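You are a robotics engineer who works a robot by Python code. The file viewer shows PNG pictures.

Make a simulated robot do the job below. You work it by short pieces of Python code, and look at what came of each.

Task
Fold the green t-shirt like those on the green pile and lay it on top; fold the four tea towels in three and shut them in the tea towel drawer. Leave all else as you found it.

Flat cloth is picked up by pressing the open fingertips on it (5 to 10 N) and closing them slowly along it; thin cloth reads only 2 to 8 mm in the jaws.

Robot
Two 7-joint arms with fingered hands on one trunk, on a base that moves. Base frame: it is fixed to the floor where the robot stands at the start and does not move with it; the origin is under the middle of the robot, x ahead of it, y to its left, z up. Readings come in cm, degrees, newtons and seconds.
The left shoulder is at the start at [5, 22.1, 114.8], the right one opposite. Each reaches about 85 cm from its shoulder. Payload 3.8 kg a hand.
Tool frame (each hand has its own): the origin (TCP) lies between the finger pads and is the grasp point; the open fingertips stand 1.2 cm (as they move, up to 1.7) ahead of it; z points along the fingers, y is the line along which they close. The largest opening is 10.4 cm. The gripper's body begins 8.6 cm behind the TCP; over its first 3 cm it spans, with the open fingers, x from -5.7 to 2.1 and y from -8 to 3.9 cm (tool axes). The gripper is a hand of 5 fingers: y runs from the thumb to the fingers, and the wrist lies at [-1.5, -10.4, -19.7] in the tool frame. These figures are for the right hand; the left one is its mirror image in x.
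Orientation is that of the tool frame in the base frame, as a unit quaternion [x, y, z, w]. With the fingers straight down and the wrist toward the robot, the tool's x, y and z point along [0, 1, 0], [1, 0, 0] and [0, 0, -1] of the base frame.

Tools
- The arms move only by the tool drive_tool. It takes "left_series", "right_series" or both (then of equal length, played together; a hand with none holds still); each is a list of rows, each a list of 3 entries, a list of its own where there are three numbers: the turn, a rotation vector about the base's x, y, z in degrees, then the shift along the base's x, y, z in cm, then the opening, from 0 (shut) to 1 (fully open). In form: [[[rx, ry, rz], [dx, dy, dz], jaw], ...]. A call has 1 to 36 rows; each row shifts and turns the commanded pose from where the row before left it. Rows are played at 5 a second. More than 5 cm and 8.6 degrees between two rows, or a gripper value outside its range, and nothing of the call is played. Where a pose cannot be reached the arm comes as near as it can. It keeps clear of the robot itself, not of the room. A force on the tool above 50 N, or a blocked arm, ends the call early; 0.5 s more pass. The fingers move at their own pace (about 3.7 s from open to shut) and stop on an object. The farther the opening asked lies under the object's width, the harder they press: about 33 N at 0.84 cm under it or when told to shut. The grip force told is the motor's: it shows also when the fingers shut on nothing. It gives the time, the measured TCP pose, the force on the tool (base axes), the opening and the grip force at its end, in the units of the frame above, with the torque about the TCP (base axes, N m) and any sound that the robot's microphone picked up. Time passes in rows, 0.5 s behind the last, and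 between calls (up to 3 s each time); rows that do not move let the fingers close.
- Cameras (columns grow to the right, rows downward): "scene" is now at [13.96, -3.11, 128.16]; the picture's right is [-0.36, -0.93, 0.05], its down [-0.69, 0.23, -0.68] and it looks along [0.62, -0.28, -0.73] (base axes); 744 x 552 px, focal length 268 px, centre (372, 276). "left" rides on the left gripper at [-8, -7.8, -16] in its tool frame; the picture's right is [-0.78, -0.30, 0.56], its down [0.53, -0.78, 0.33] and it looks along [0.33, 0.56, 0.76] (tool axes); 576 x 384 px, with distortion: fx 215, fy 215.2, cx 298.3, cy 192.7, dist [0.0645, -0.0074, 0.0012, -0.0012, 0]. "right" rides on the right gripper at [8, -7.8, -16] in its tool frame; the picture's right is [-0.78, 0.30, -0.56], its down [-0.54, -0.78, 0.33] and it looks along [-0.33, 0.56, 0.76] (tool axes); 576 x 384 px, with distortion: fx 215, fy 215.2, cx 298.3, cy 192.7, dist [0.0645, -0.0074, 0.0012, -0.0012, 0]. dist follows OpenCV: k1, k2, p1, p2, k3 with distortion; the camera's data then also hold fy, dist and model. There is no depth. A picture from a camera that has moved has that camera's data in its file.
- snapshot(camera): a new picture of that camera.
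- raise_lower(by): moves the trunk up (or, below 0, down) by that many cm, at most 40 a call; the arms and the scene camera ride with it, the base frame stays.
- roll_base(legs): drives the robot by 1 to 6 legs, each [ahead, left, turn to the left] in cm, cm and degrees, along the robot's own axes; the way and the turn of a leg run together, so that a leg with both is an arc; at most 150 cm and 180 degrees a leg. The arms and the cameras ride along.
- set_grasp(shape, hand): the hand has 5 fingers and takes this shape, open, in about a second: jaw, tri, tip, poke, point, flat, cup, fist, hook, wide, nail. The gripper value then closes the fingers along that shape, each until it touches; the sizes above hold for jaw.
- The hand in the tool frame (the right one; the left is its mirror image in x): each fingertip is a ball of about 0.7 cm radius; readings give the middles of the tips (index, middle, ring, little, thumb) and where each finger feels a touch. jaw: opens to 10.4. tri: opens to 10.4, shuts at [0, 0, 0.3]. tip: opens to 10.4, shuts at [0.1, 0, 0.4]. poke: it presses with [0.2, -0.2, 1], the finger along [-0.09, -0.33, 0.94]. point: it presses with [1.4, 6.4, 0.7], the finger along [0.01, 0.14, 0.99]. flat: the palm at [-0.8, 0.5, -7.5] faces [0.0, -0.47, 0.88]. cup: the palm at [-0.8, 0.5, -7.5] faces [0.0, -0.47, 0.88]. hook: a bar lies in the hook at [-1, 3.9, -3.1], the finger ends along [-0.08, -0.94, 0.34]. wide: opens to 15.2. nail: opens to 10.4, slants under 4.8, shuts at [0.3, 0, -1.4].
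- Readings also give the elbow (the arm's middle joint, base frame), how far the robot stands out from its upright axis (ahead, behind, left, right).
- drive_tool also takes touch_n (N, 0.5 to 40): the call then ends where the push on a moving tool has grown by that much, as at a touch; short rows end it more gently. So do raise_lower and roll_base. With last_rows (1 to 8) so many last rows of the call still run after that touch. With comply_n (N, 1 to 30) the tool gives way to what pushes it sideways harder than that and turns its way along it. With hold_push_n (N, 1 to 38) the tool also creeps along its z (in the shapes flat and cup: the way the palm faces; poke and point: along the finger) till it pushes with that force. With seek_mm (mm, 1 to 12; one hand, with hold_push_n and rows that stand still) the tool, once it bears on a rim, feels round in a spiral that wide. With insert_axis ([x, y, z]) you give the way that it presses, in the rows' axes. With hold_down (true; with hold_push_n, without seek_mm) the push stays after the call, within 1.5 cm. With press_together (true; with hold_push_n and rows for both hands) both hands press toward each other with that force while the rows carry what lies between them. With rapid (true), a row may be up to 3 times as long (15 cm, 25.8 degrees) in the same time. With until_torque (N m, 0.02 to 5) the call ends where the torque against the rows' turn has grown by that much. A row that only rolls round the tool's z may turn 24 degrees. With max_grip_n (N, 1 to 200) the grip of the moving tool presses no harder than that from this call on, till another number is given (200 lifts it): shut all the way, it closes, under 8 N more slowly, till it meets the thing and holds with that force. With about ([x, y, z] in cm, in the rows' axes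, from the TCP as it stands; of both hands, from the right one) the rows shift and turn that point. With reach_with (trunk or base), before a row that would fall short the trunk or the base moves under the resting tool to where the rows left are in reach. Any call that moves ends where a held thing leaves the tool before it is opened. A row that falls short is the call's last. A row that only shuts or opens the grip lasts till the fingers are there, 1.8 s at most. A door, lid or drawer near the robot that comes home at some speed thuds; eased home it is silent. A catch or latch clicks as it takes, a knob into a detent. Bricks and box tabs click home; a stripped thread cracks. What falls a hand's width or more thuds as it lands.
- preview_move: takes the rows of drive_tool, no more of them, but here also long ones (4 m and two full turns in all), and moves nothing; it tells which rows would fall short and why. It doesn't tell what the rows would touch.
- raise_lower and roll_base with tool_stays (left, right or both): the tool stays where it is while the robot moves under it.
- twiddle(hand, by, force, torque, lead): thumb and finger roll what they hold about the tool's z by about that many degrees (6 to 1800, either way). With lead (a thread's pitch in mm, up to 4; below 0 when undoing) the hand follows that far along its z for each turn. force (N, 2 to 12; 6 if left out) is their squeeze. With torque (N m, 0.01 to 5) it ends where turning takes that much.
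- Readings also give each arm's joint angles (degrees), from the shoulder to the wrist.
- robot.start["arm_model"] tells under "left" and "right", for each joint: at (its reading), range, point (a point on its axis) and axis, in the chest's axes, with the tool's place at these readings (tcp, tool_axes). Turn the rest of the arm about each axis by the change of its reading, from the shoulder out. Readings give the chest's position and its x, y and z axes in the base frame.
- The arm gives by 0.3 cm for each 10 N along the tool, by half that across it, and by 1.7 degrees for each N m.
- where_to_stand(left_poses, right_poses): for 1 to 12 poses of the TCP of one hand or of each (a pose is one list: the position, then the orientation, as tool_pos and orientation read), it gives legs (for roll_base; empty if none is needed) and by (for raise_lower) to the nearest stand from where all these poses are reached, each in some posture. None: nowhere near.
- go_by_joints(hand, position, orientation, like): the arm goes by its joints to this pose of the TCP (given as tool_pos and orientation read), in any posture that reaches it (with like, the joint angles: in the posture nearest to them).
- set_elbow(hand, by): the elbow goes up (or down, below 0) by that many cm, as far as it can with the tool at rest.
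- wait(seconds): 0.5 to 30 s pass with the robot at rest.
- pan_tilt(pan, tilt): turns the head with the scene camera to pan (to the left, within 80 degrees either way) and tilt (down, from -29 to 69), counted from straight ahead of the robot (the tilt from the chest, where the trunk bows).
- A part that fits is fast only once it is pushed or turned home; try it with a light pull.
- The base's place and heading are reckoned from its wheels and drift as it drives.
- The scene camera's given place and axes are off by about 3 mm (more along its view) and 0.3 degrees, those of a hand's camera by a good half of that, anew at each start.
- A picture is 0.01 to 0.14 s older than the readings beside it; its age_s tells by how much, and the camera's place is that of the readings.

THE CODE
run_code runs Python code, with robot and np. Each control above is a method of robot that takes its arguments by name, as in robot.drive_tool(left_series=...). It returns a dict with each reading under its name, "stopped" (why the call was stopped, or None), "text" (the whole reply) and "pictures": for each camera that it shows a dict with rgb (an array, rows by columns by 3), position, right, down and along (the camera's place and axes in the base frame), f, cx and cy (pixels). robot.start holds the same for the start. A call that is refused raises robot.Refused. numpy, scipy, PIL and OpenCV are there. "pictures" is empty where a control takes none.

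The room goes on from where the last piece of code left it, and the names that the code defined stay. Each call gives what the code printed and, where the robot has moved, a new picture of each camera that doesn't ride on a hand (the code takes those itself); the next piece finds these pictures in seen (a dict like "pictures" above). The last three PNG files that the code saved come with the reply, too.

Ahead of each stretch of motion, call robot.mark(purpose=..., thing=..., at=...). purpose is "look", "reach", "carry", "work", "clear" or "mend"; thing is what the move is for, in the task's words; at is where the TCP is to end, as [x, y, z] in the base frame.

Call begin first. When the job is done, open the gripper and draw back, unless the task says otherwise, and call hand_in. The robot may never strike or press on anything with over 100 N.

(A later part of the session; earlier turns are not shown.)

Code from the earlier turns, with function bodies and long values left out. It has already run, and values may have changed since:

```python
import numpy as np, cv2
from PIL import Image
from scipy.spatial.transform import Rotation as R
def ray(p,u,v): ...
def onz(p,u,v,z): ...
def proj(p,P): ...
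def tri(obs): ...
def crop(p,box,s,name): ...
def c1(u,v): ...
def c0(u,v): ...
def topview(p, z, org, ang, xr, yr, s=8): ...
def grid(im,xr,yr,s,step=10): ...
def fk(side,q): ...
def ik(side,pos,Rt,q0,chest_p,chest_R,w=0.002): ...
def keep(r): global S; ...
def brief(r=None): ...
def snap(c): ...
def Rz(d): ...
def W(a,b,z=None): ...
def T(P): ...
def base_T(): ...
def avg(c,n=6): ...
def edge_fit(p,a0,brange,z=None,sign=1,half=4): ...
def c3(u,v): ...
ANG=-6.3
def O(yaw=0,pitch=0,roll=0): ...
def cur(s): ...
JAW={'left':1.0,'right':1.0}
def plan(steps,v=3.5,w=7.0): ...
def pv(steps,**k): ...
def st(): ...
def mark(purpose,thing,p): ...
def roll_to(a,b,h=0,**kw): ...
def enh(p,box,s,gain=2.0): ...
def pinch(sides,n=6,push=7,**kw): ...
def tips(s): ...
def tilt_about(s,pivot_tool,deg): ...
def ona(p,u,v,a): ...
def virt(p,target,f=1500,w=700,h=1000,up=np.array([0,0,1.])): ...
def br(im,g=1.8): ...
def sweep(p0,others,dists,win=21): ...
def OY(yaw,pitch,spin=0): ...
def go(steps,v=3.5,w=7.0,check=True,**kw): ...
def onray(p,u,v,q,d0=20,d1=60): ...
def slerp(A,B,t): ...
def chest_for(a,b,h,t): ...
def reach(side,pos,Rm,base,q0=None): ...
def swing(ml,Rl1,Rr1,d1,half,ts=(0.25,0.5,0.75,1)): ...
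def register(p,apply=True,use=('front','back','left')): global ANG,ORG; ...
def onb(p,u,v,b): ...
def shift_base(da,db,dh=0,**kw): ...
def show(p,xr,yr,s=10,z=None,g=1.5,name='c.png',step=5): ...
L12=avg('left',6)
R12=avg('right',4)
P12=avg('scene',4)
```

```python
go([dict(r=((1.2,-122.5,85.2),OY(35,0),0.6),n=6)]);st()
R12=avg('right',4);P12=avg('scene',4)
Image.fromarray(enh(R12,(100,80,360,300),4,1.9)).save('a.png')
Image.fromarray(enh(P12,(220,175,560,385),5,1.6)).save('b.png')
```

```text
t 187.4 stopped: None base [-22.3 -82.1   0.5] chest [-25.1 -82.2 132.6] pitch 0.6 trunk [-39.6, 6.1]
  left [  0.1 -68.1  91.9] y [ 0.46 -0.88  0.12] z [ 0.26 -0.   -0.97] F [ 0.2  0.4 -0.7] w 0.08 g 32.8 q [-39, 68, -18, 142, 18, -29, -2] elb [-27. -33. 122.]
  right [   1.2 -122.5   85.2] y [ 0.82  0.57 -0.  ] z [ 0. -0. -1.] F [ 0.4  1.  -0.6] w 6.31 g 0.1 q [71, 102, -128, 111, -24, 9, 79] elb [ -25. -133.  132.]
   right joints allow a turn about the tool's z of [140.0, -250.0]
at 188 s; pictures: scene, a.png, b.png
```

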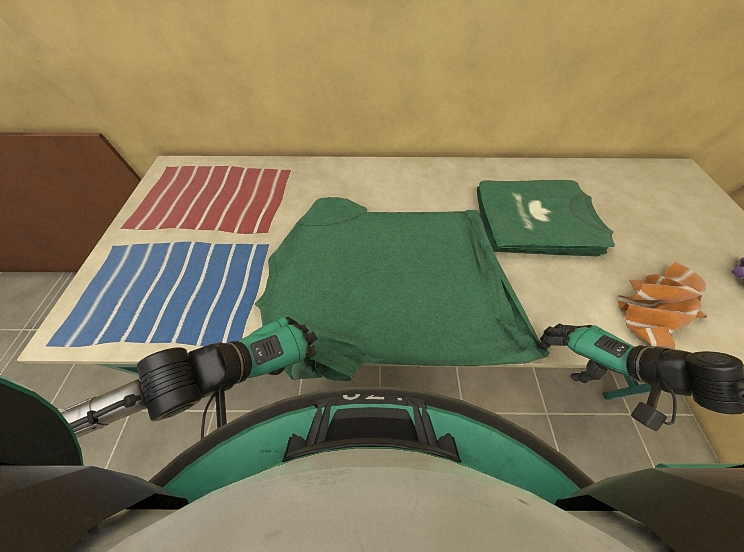

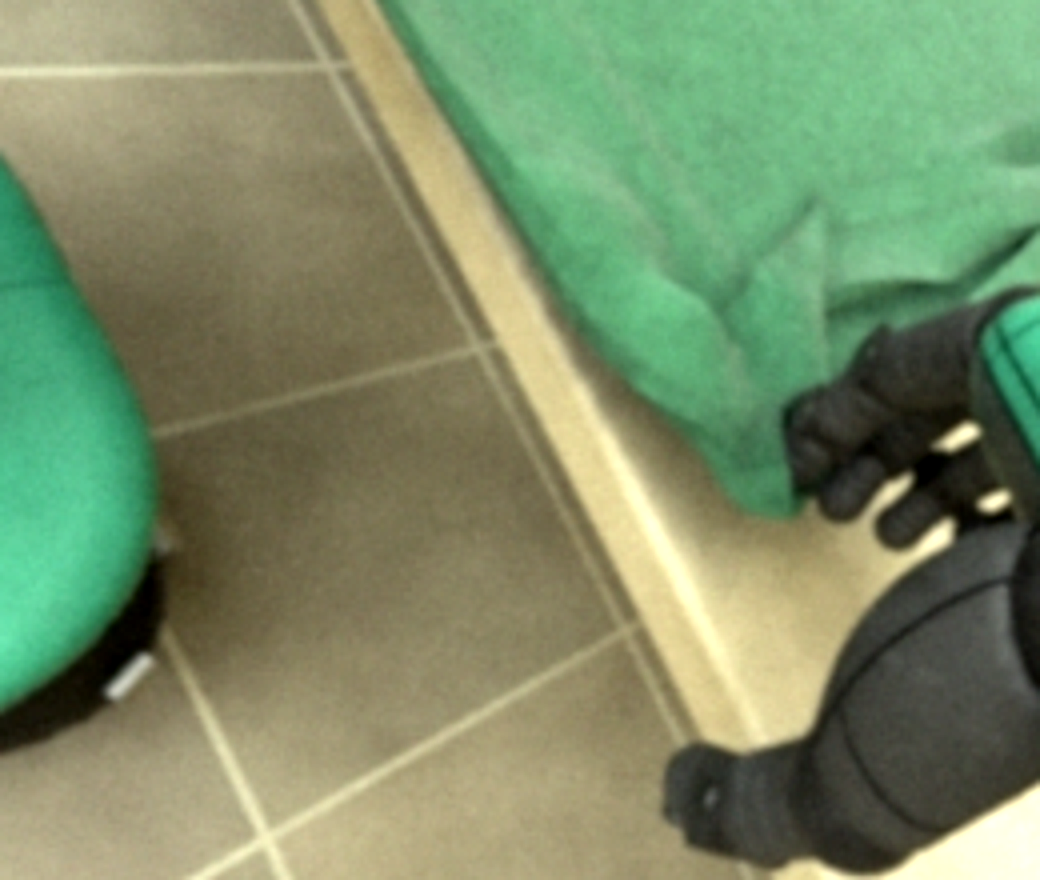

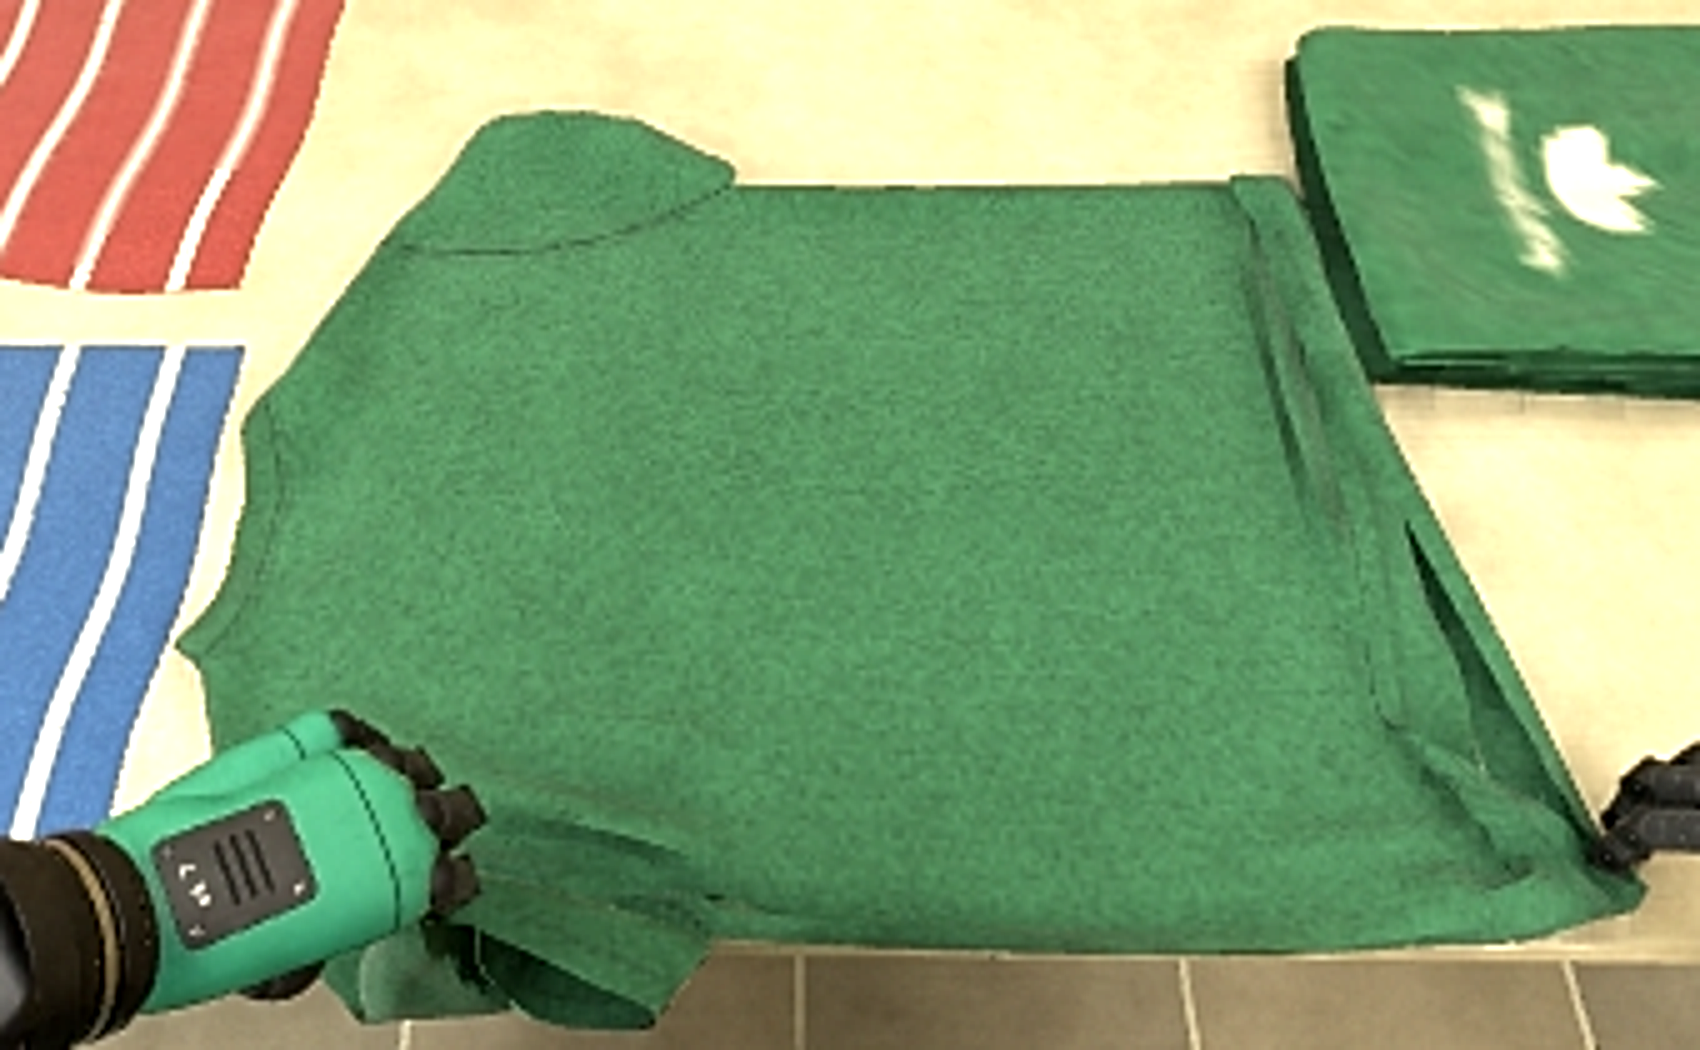

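```python
keep(robot.set_grasp(shape='tip',hand='right'));JAW['right']=1.0;st();print(S['right_fingertips'])
R12=avg('right',4);P12=avg('scene',4)
Image.fromarray(enh(R12,(100,80,360,300),4,1.9)).save('a.png')
Image.fromarray(enh(P12,(460,280,620,400),8,1.6)).save('b.png')
```

```text
t 188.4 stopped: None base [-22.3 -82.1   0.5] chest [-25.1 -82.2 132.6] pitch 0.6 trunk [-39.6, 6.1]
  left [  0.1 -68.1  92. ] y [ 0.46 -0.88  0.12] z [ 0.26 -0.   -0.97] F [ 0.2  0.2 -0.7] w 0.08 g 32.8 q [-39, 68, -18, 142, 18, -29, -2] elb [-27. -33. 122.]
  right [   1.2 -122.5   85.2] y [0.82 0.57 0.01] z [ 0.    0.01 -1.  ] F [ 0.1  0.1 -0.1] w 10.19 g 0.0 q [72, 102, -129, 111, -24, 10, 78] elb [ -25. -133.  132.]
[[0.03, 5.69, 0.32], [-0.89, -0.28, -4.58], [-2.54, -0.72, -5.32], [-3.73, -0.89, -5.81], [0.03, -5.95, 0.16]]
at 188 s; pictures: scene, a.png, b.png
```

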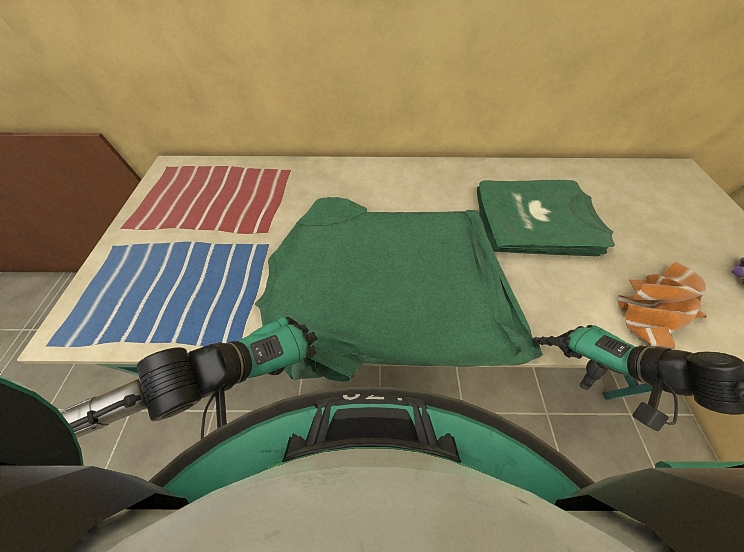

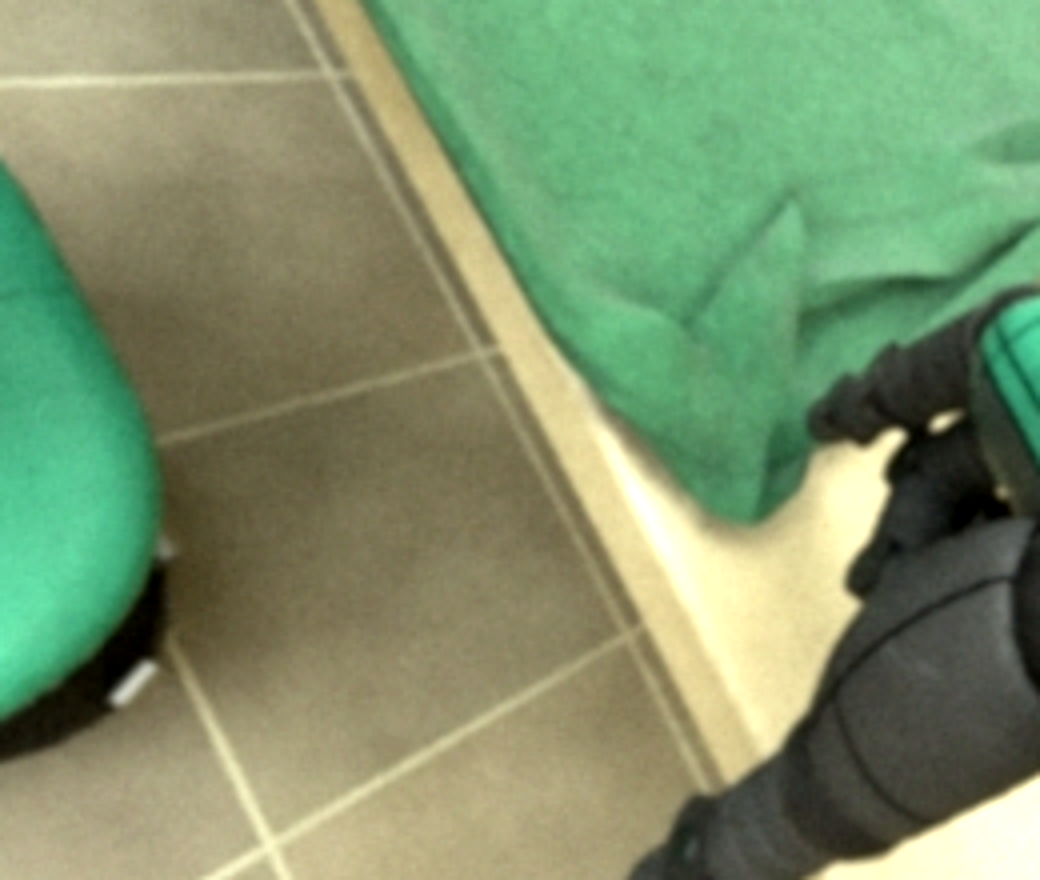

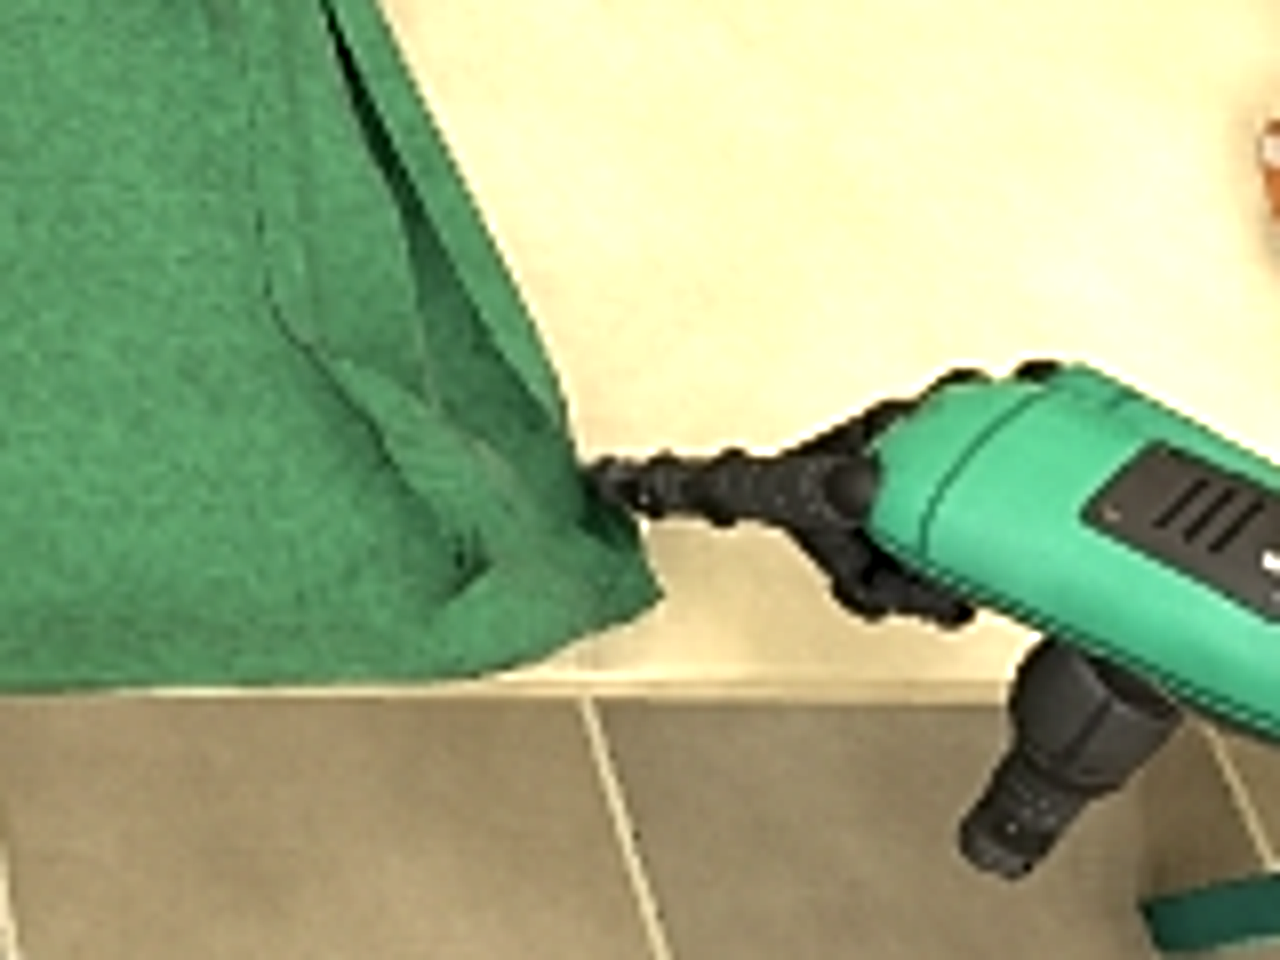

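```python
mark('work','green t-shirt',(8,-113,88))
go([dict(r=((4,-118,90),OY(40,-5),0.45),n=5),dict(r=((8,-113.5,89),OY(45,-10),0.4),n=6)]);st();print(tips('right').round(1))
R12=avg('right',6);P12b=P12;P12=avg('scene',4)
Image.fromarray(enh(R12,(130,90,370,310),5,1.9)).save('a.png')
a=show(P12b,(-4,50),(-126,-100),22,name=None,step=2.5 if 0 else 5);b=show(R12,(-4,50),(-126,-100),22,name=None)
Image.fromarray(np.hstack([a,b])).save('c.png')
```

```text
t 191.1 stopped: None base [-22.3 -82.1   0.5] chest [-25.  -82.2 132.5] pitch 0.7 trunk [-39.6, 6.1]
  left [  0.1 -68.1  91.9] y [ 0.46 -0.88  0.12] z [ 0.26 -0.   -0.97] F [-0.   0.2 -0.6] w 0.08 g 33.0 q [-39, 68, -18, 142, 18, -29, -1] elb [-27. -33. 122.]
  right [   8.1 -113.6   89. ] y [ 0.7   0.69 -0.18] z [-0.13 -0.13 -0.98] F [-0.4 -0.1  0. ] w 3.84 g 0.0 q [7, 88, -47, 119, -108, 30, 168] elb [ -18. -133.  130.]
   right joints allow a turn about the tool's z of [0.0, -290.0]
[[   9.8 -111.8   88.1]
 [   9.  -113.9   93.7]
 [  10.  -115.1   94.5]
 [  10.9 -116.    95.2]
 [   5.9 -115.6   89.1]]
at 191 s; pictures: scene, a.png, c.png
```

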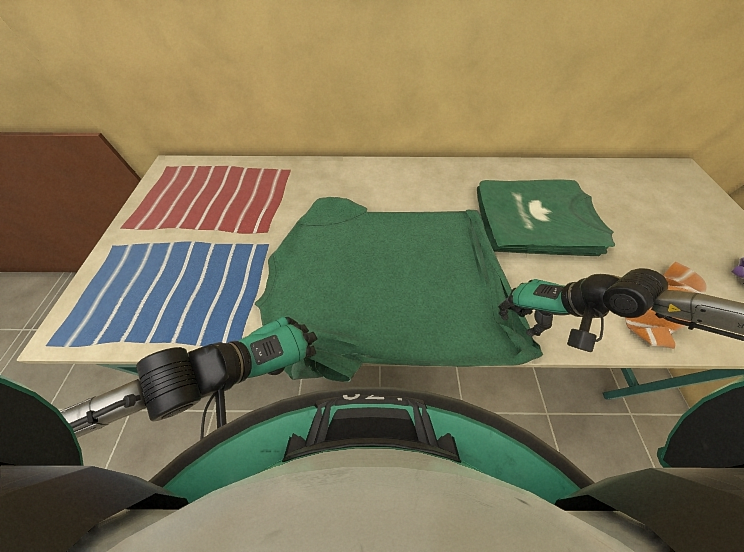

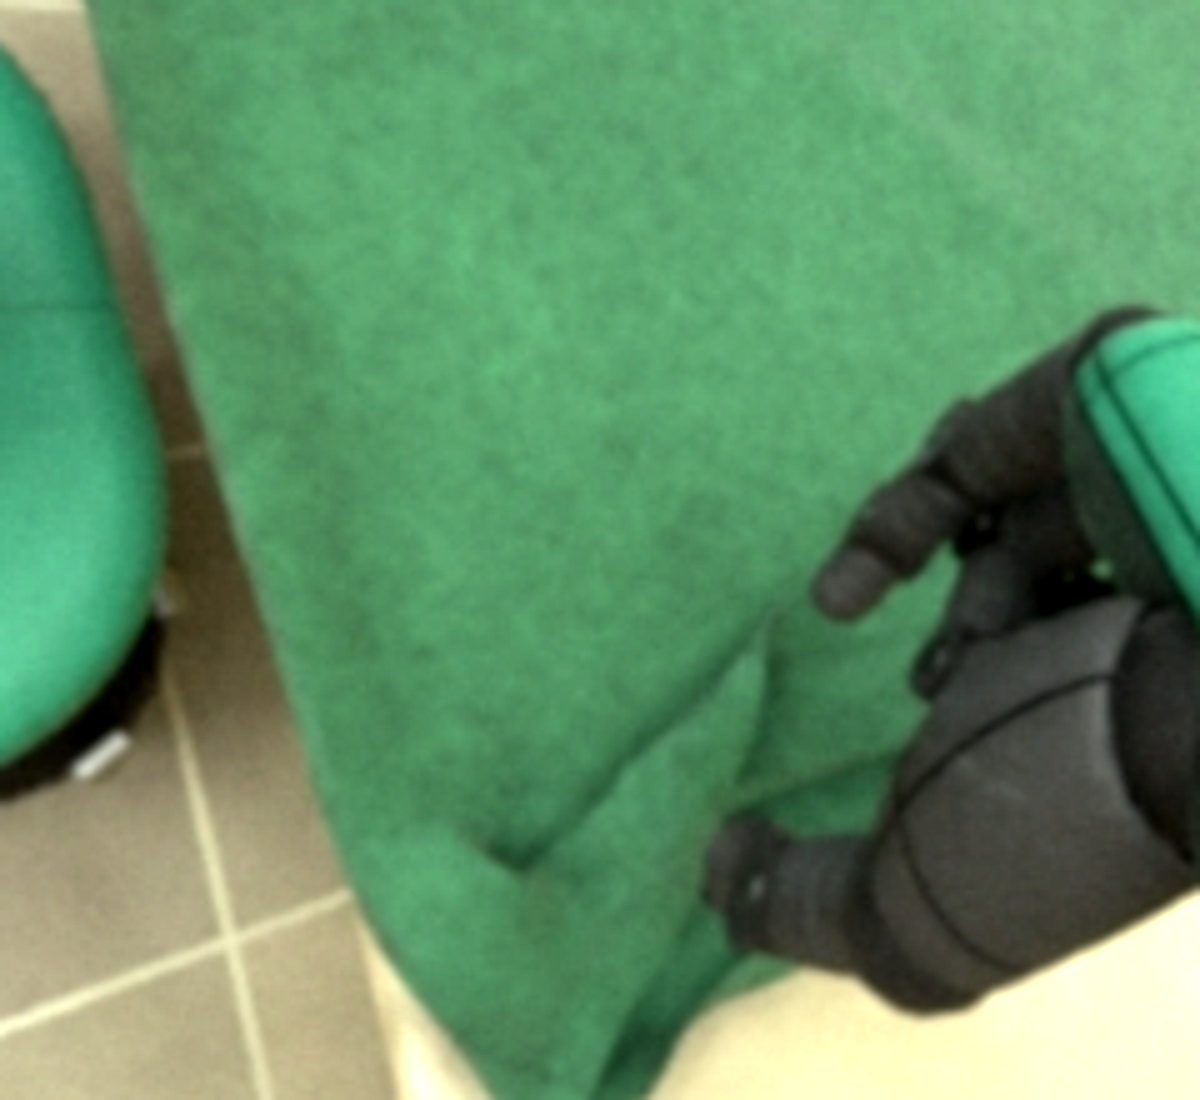

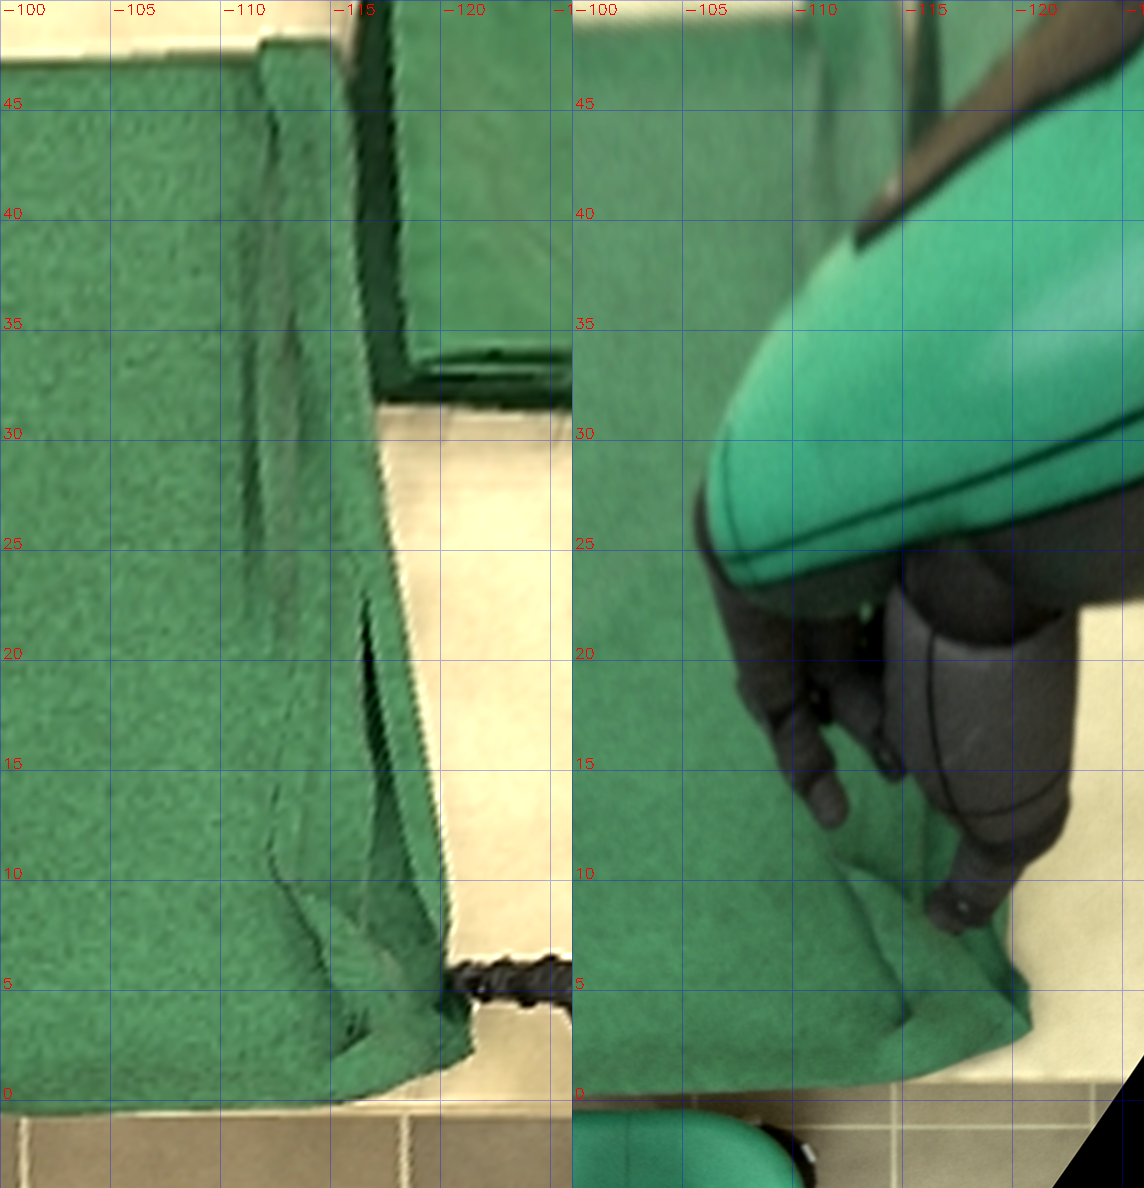

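```python
def chestT():
    return T(S['chest position']),Rz(-ANG)@np.array(S['chest axes']).T
def myik(s,pos,Rm,q0=None):
    c,cR_=chestT(); q0=np.array([20,45,-30,110,30,-50,30.]) if q0 is None else np.array(q0,float)
    q,e,pts=ik(s,pos,Rm,q0,c,cR_); return q,e,pts
def gbj(s,pos,Rm,q0=None):
    q,e,pts=myik(s,pos,Rm,q0); print('like',q.round(),round(e,2),'elbow',pts[3].round())
    return keep(robot.go_by_joints(hand=s,position=W(*pos).tolist(),orientation=R.from_matrix(Rz(ANG)@Rm).as_quat().tolist(),like=q.tolist()))
def tcp_for(tip,Rm,off): return np.array(tip)-Rm@np.array(off)
Rs=OY(42,-8); IDX=[0,2.6,0.38]
print(myik('right',(9.5,-112.5,88),Rs))
keep(robot.set_elbow(hand='right',by=-14));st()
```

```text
(array([  2.96125794,  83.84423578, -42.72965453, 116.60419867,
        67.70179045, -29.27067762,  -8.10565766]), np.float64(0.0022378929849128136), array([[ -20.94121852,  -97.35474814,  132.482708  ],
       [ -20.89196086, -104.26467736,  132.48202859],
       [ -20.79787606, -112.96910841,  131.54768597],
       [ -18.31010105, -133.05906657,  127.44780251],
       [ -10.18528171, -130.18654917,  120.76549636],
       [   4.87397523, -118.69648477,  108.99036141],
       [   6.84551926, -116.91783342,  104.18052128]]))
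t 193.2 stopped: None base [-22.3 -82.1   0.5] chest [-25.1 -82.2 132.6] pitch 0.6 trunk [-39.6, 6.1]
  left [  0.1 -68.1  92. ] y [ 0.46 -0.88  0.12] z [ 0.26 -0.   -0.97] F [ 0.   0.  -0.5] w 0.08 g 33.0 q [-39, 68, -18, 142, 18, -29, -2] elb [-27. -33. 122.]
  right [   8.  -113.6   89. ] y [ 0.69  0.7  -0.18] z [-0.12 -0.12 -0.98] F [0. 0. 0.] w 3.84 g 0.1 q [-30, 52, 7, 118, -118, 60, 149] elb [ -27. -128.  116.]
at 193 s; pictures: scene
```

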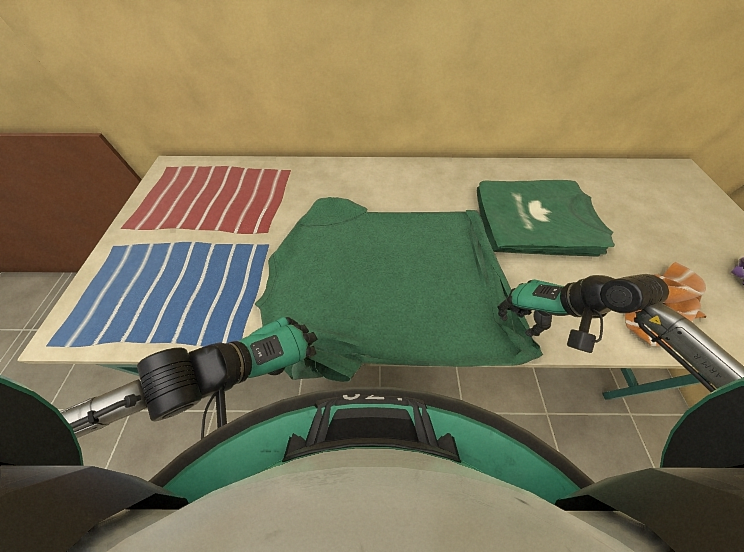

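```python
Rs=OY(48,-10)
p0=tcp_for((12.0,-110.4,84.2),Rs,IDX)
go([dict(r=(p0,Rs,None),n=4)])
go([dict(r=(p0-[0,0,2.2],None,None),v=0.3)],touch_n=2.5);print(tips('right').round(2))
zi=tips('right')[0][2]
p1=cur('right')[0]+[0,0,0.2]
go([dict(r=(p1,None,None),n=1),dict(r=(p1+[-4,-5,0.1],None,None),v=1.2),dict(r=(p1+[-9,-11,0.0],None,None),v=1.2),dict(r=(p1+[-9,-12,5],None,None),n=3)]);st()
R12=avg('right',4);P12=avg('scene',4)
a=show(P12,(-4,50),(-130,-95),20,name=None);b=show(R12,(-4,50),(-130,-95),20,name=None)
Image.fromarray(np.hstack([a,b])).save('c.png')
```

```text
STOPPED stopped in row 6 (right hand): the force on the tool changed by as much as was asked; the commanded pose now lies on the row's line, as far along as the tool got
[[  12.14 -110.4    83.14]
 [  11.42 -112.59   88.66]
 [  12.43 -113.69   89.54]
 [  13.34 -114.52   90.18]
 [   8.42 -114.44   84.12]]
t 199.9 stopped: None base [-22.3 -82.1   0.5] chest [-25.1 -82.1 132.7] pitch 0.6 trunk [-39.6, 6.1]
  left [  0.  -68.   91.9] y [ 0.46 -0.88  0.12] z [ 0.26 -0.   -0.97] F [ 0.  -0.1 -0.7] w 0.08 g 33.0 q [-39, 68, -18, 142, 18, -29, -2] elb [-27. -33. 122.]
  right [   1.3 -124.3   89.2] y [ 0.67  0.73 -0.18] z [-0.12 -0.13 -0.98] F [-0.2  0.3 -0.4] w 3.98 g 0.1 q [-51, 47, 32, 114, -102, 61, 122] elb [ -34. -127.  119.]
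   right joints allow a turn about the tool's z of [60.0, -250.0]
at 200 s; pictures: scene, c.png
```

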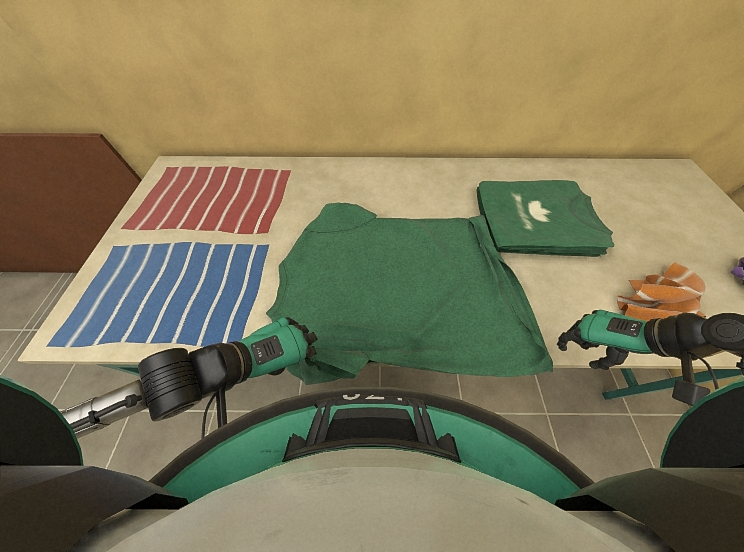

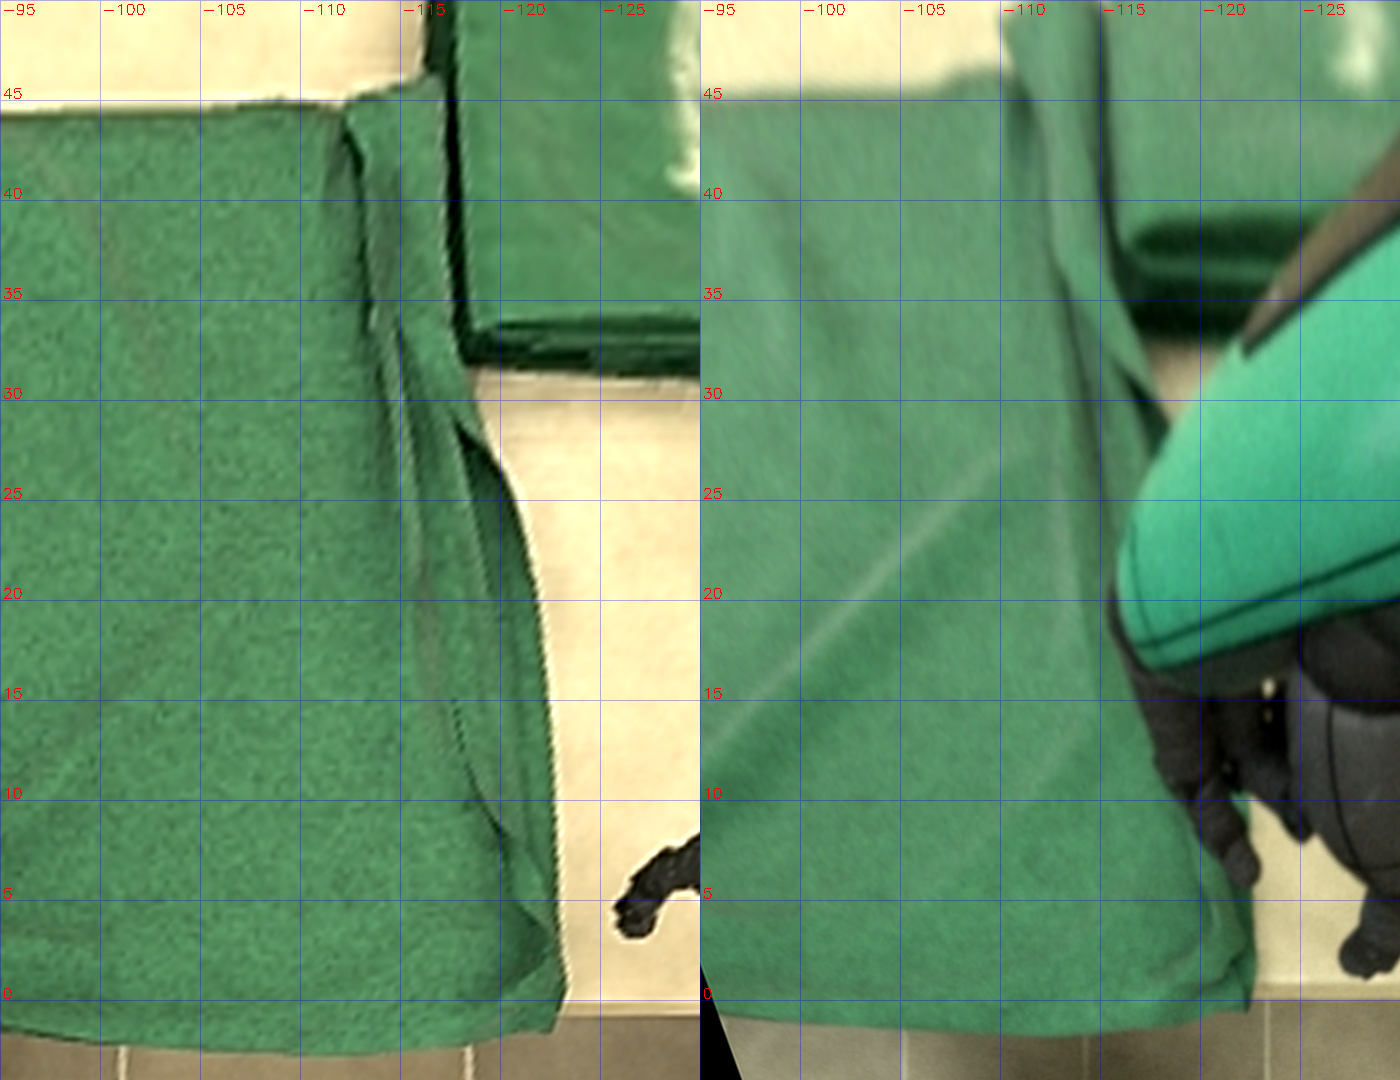

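```python
P12=avg('scene',6)
show(P12,(-10,66),(-160,-45),14,g=1.6)
Image.fromarray(show(P12,(24,66),(-156,-110),22,z=86.2,g=1.6,name=None)).save('a.png')
Image.fromarray(enh(R12,(60,100,360,330),4,1.9)).save('b.png')
```

```text
at 200 s; pictures: c.png, a.png, b.png
```

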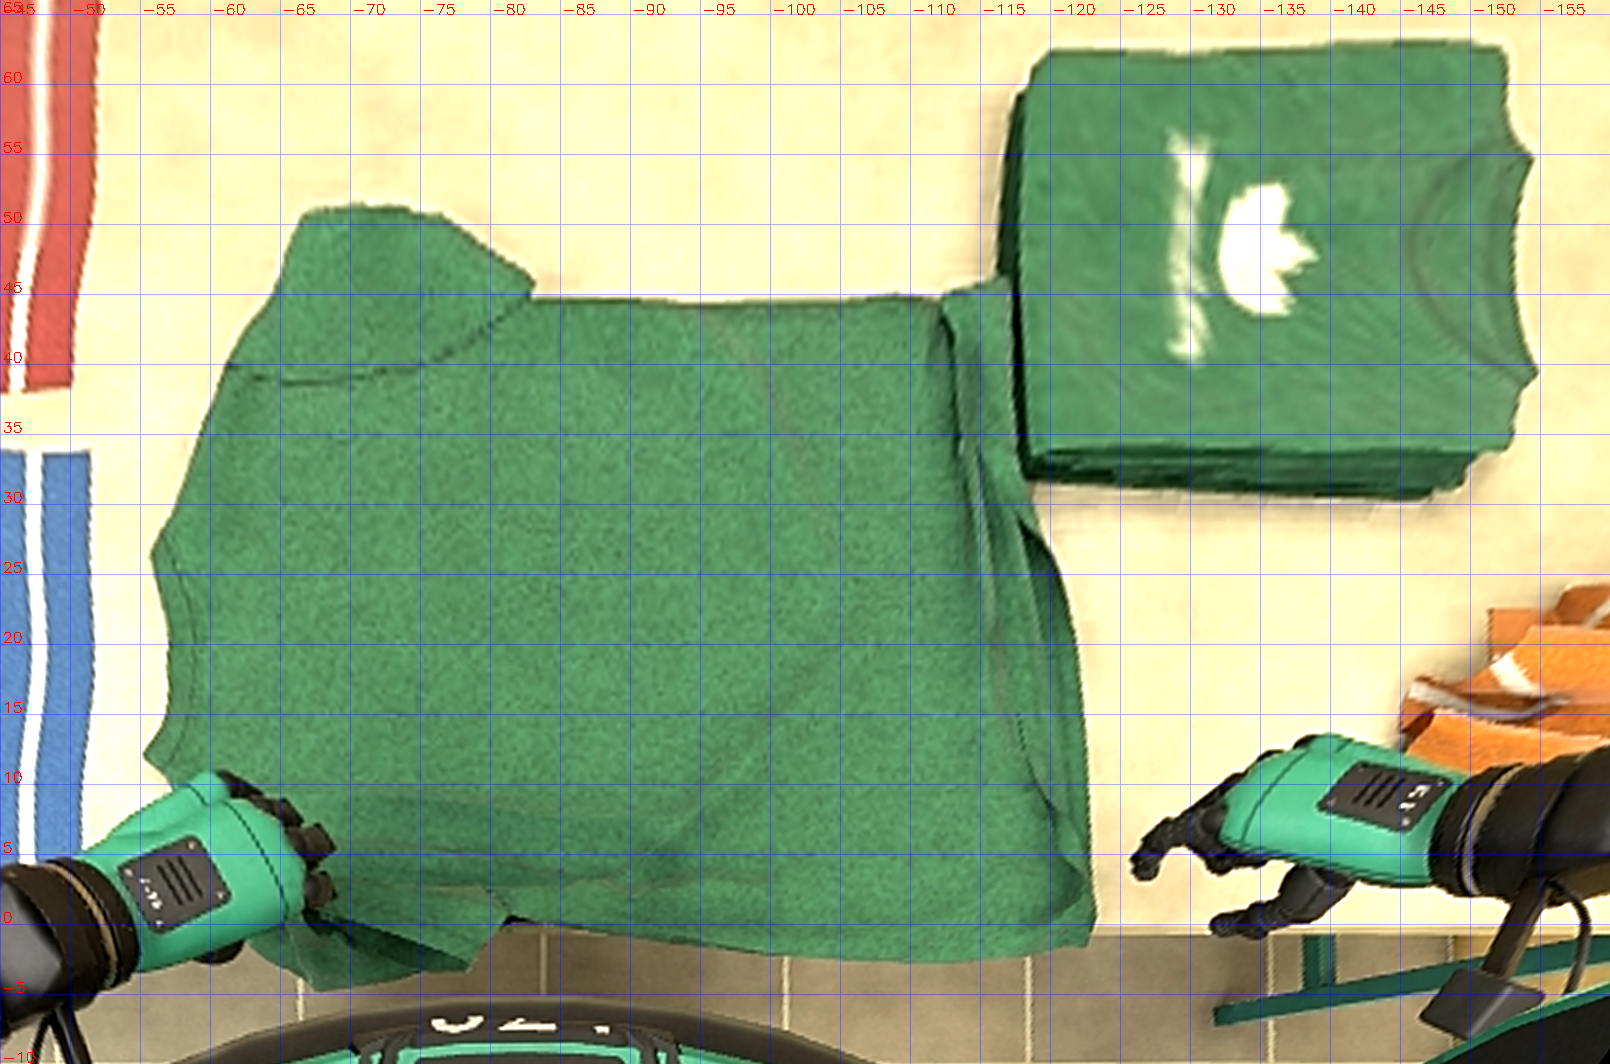

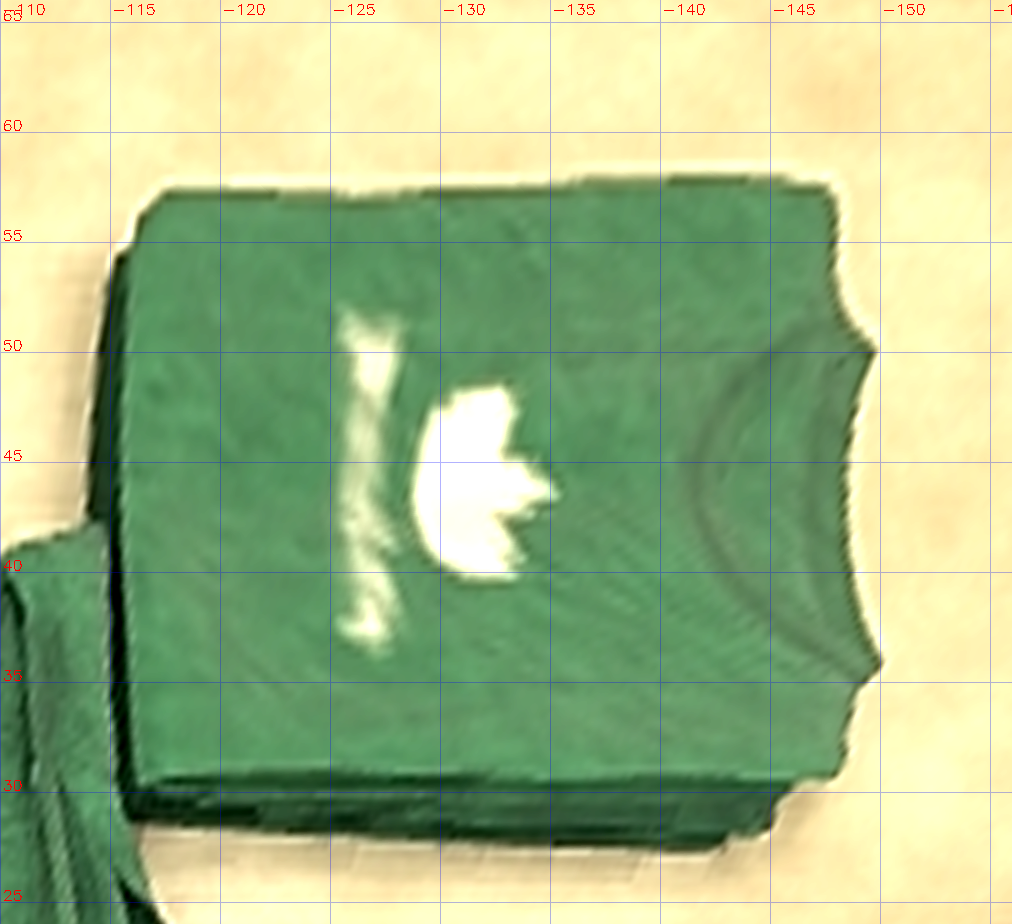

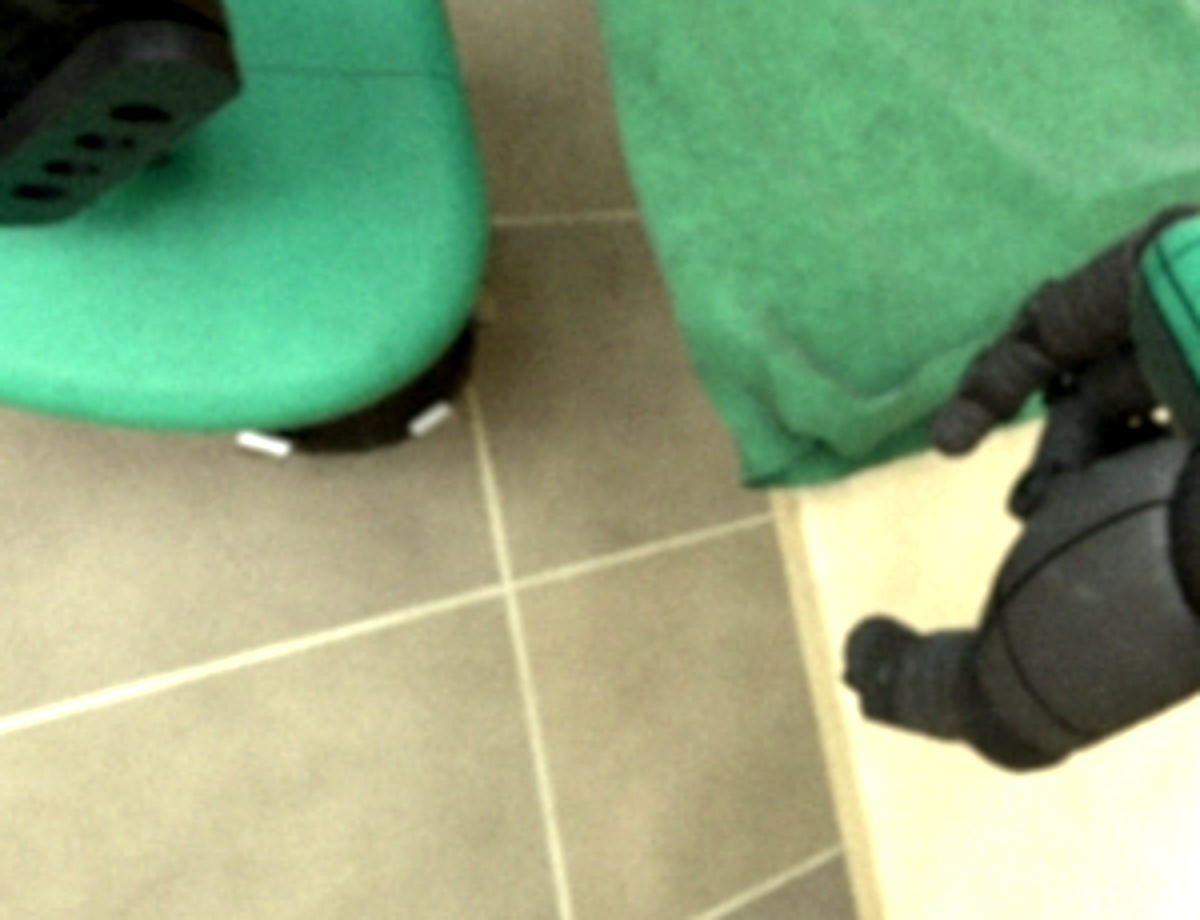

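```python
Rg=OY(40,52); G=np.array([-1.15,-118.6,82.3])
print(myik('right',G,Rg)[:2],myik('right',G,Rg,S['right_joint angles'])[:2])
pre=G+np.array([-3,-2.5,1.5])
steps=[dict(r=((-4,-123,89),OY(42,25),0.42)),dict(r=(pre,Rg,0.42)),dict(r=(G,Rg,0.42),n=4)]
pv(steps)
q=np.array(S['right_joint angles'])
for p_,R_ in [((-4,-123,89),OY(42,25)),(pre,Rg),(G,Rg),((3,-119,90),OY(40,30)),((14.5,-119,84),OY(35,0))]:
    q,e,pts=myik('right',p_,R_,q);print(q.round(),round(e,2),pts[3].round())
```

```text
(array([-30.10303215,  58.23350263, -31.83420976,  65.96208752,
        20.5750143 ,  76.95796174,  17.56340039]), np.float64(0.0019146143608413167)) (array([-24.88882607,  10.97276135,  42.55389173,  65.98754708,
       -63.2804119 ,  92.96779714,  56.94534203]), np.float64(0.0018564812671753464))
14 rows: every row is in reach
right fingertips at the last pose, as now bent (base frame): [[54.8, -127.5, 84.2], [50.4, -131.6, 84.9], [50.6, -133.4, 85.1], [50.8, -134.8, 85.5], [51.9, -129.5, 79.8]]
[-47.  18.  44. 101. -72.  74.  81.] 0.0 [ -40. -115.  113.]
[-29.  14.  43.  66. -58.  95.  57.] 0.0 [ -33. -113.  107.]
[-26.  12.  40.  66. -61.  92.  56.] 0.0 [ -32. -112.  107.]
[-36.  12.  42. 104. -80.  74.  89.] 0.0 [ -36. -112.  109.]
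[ -12.   20.   22.   97. -127.   70.  122.] 0.0 [ -24. -115.  106.]
at 200 s; pictures: scene
```

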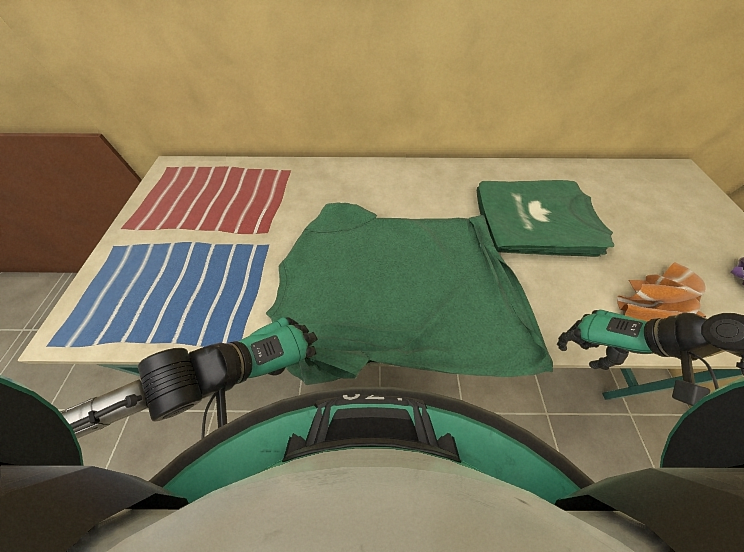

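```python
pre=G+np.array([-3,-2.3,0])
mark('reach','green t-shirt',G)
go([dict(r=((-4,-123,87.5),OY(42,28),0.42)),dict(r=(pre,Rg,0.42)),dict(r=(G,Rg,0.42),n=4)],touch_n=6);st();print(tips('right').round(1))
R12=avg('right',4);P12=avg('scene',3)
Image.fromarray(np.hstack([enh(R12,(190,140,370,320),5,1.8),enh(P12,(490,320,580,410),10,1.6)])).save('a.png')
```

```text
t 206.9 stopped: None base [-22.3 -82.1   0.5] chest [-25.1 -82.2 132.7] pitch 0.6 trunk [-39.6, 6.1]
  left [  0.1 -68.1  91.9] y [ 0.46 -0.88  0.12] z [ 0.26 -0.   -0.97] F [ 0.   0.  -0.6] w 0.08 g 32.9 q [-39, 68, -18, 142, 18, -29, -2] elb [-27. -33. 122.]
  right [  -1.  -118.6   82.2] y [0.47 0.4  0.79] z [ 0.6   0.51 -0.61] F [-0.3  0.3 -0.3] w 4.14 g 0.1 q [-29, 16, 34, 66, -54, 88, 54] elb [ -32. -114.  107.]
   right joints allow a turn about the tool's z of [300.0, -360.0]
[[   0.5 -117.2   84.1]
 [  -3.4 -121.8   84.8]
 [  -3.1 -123.5   85.1]
 [  -2.8 -124.8   85.4]
 [  -2.2 -119.7   79.7]]
at 207 s; pictures: scene, a.png
```

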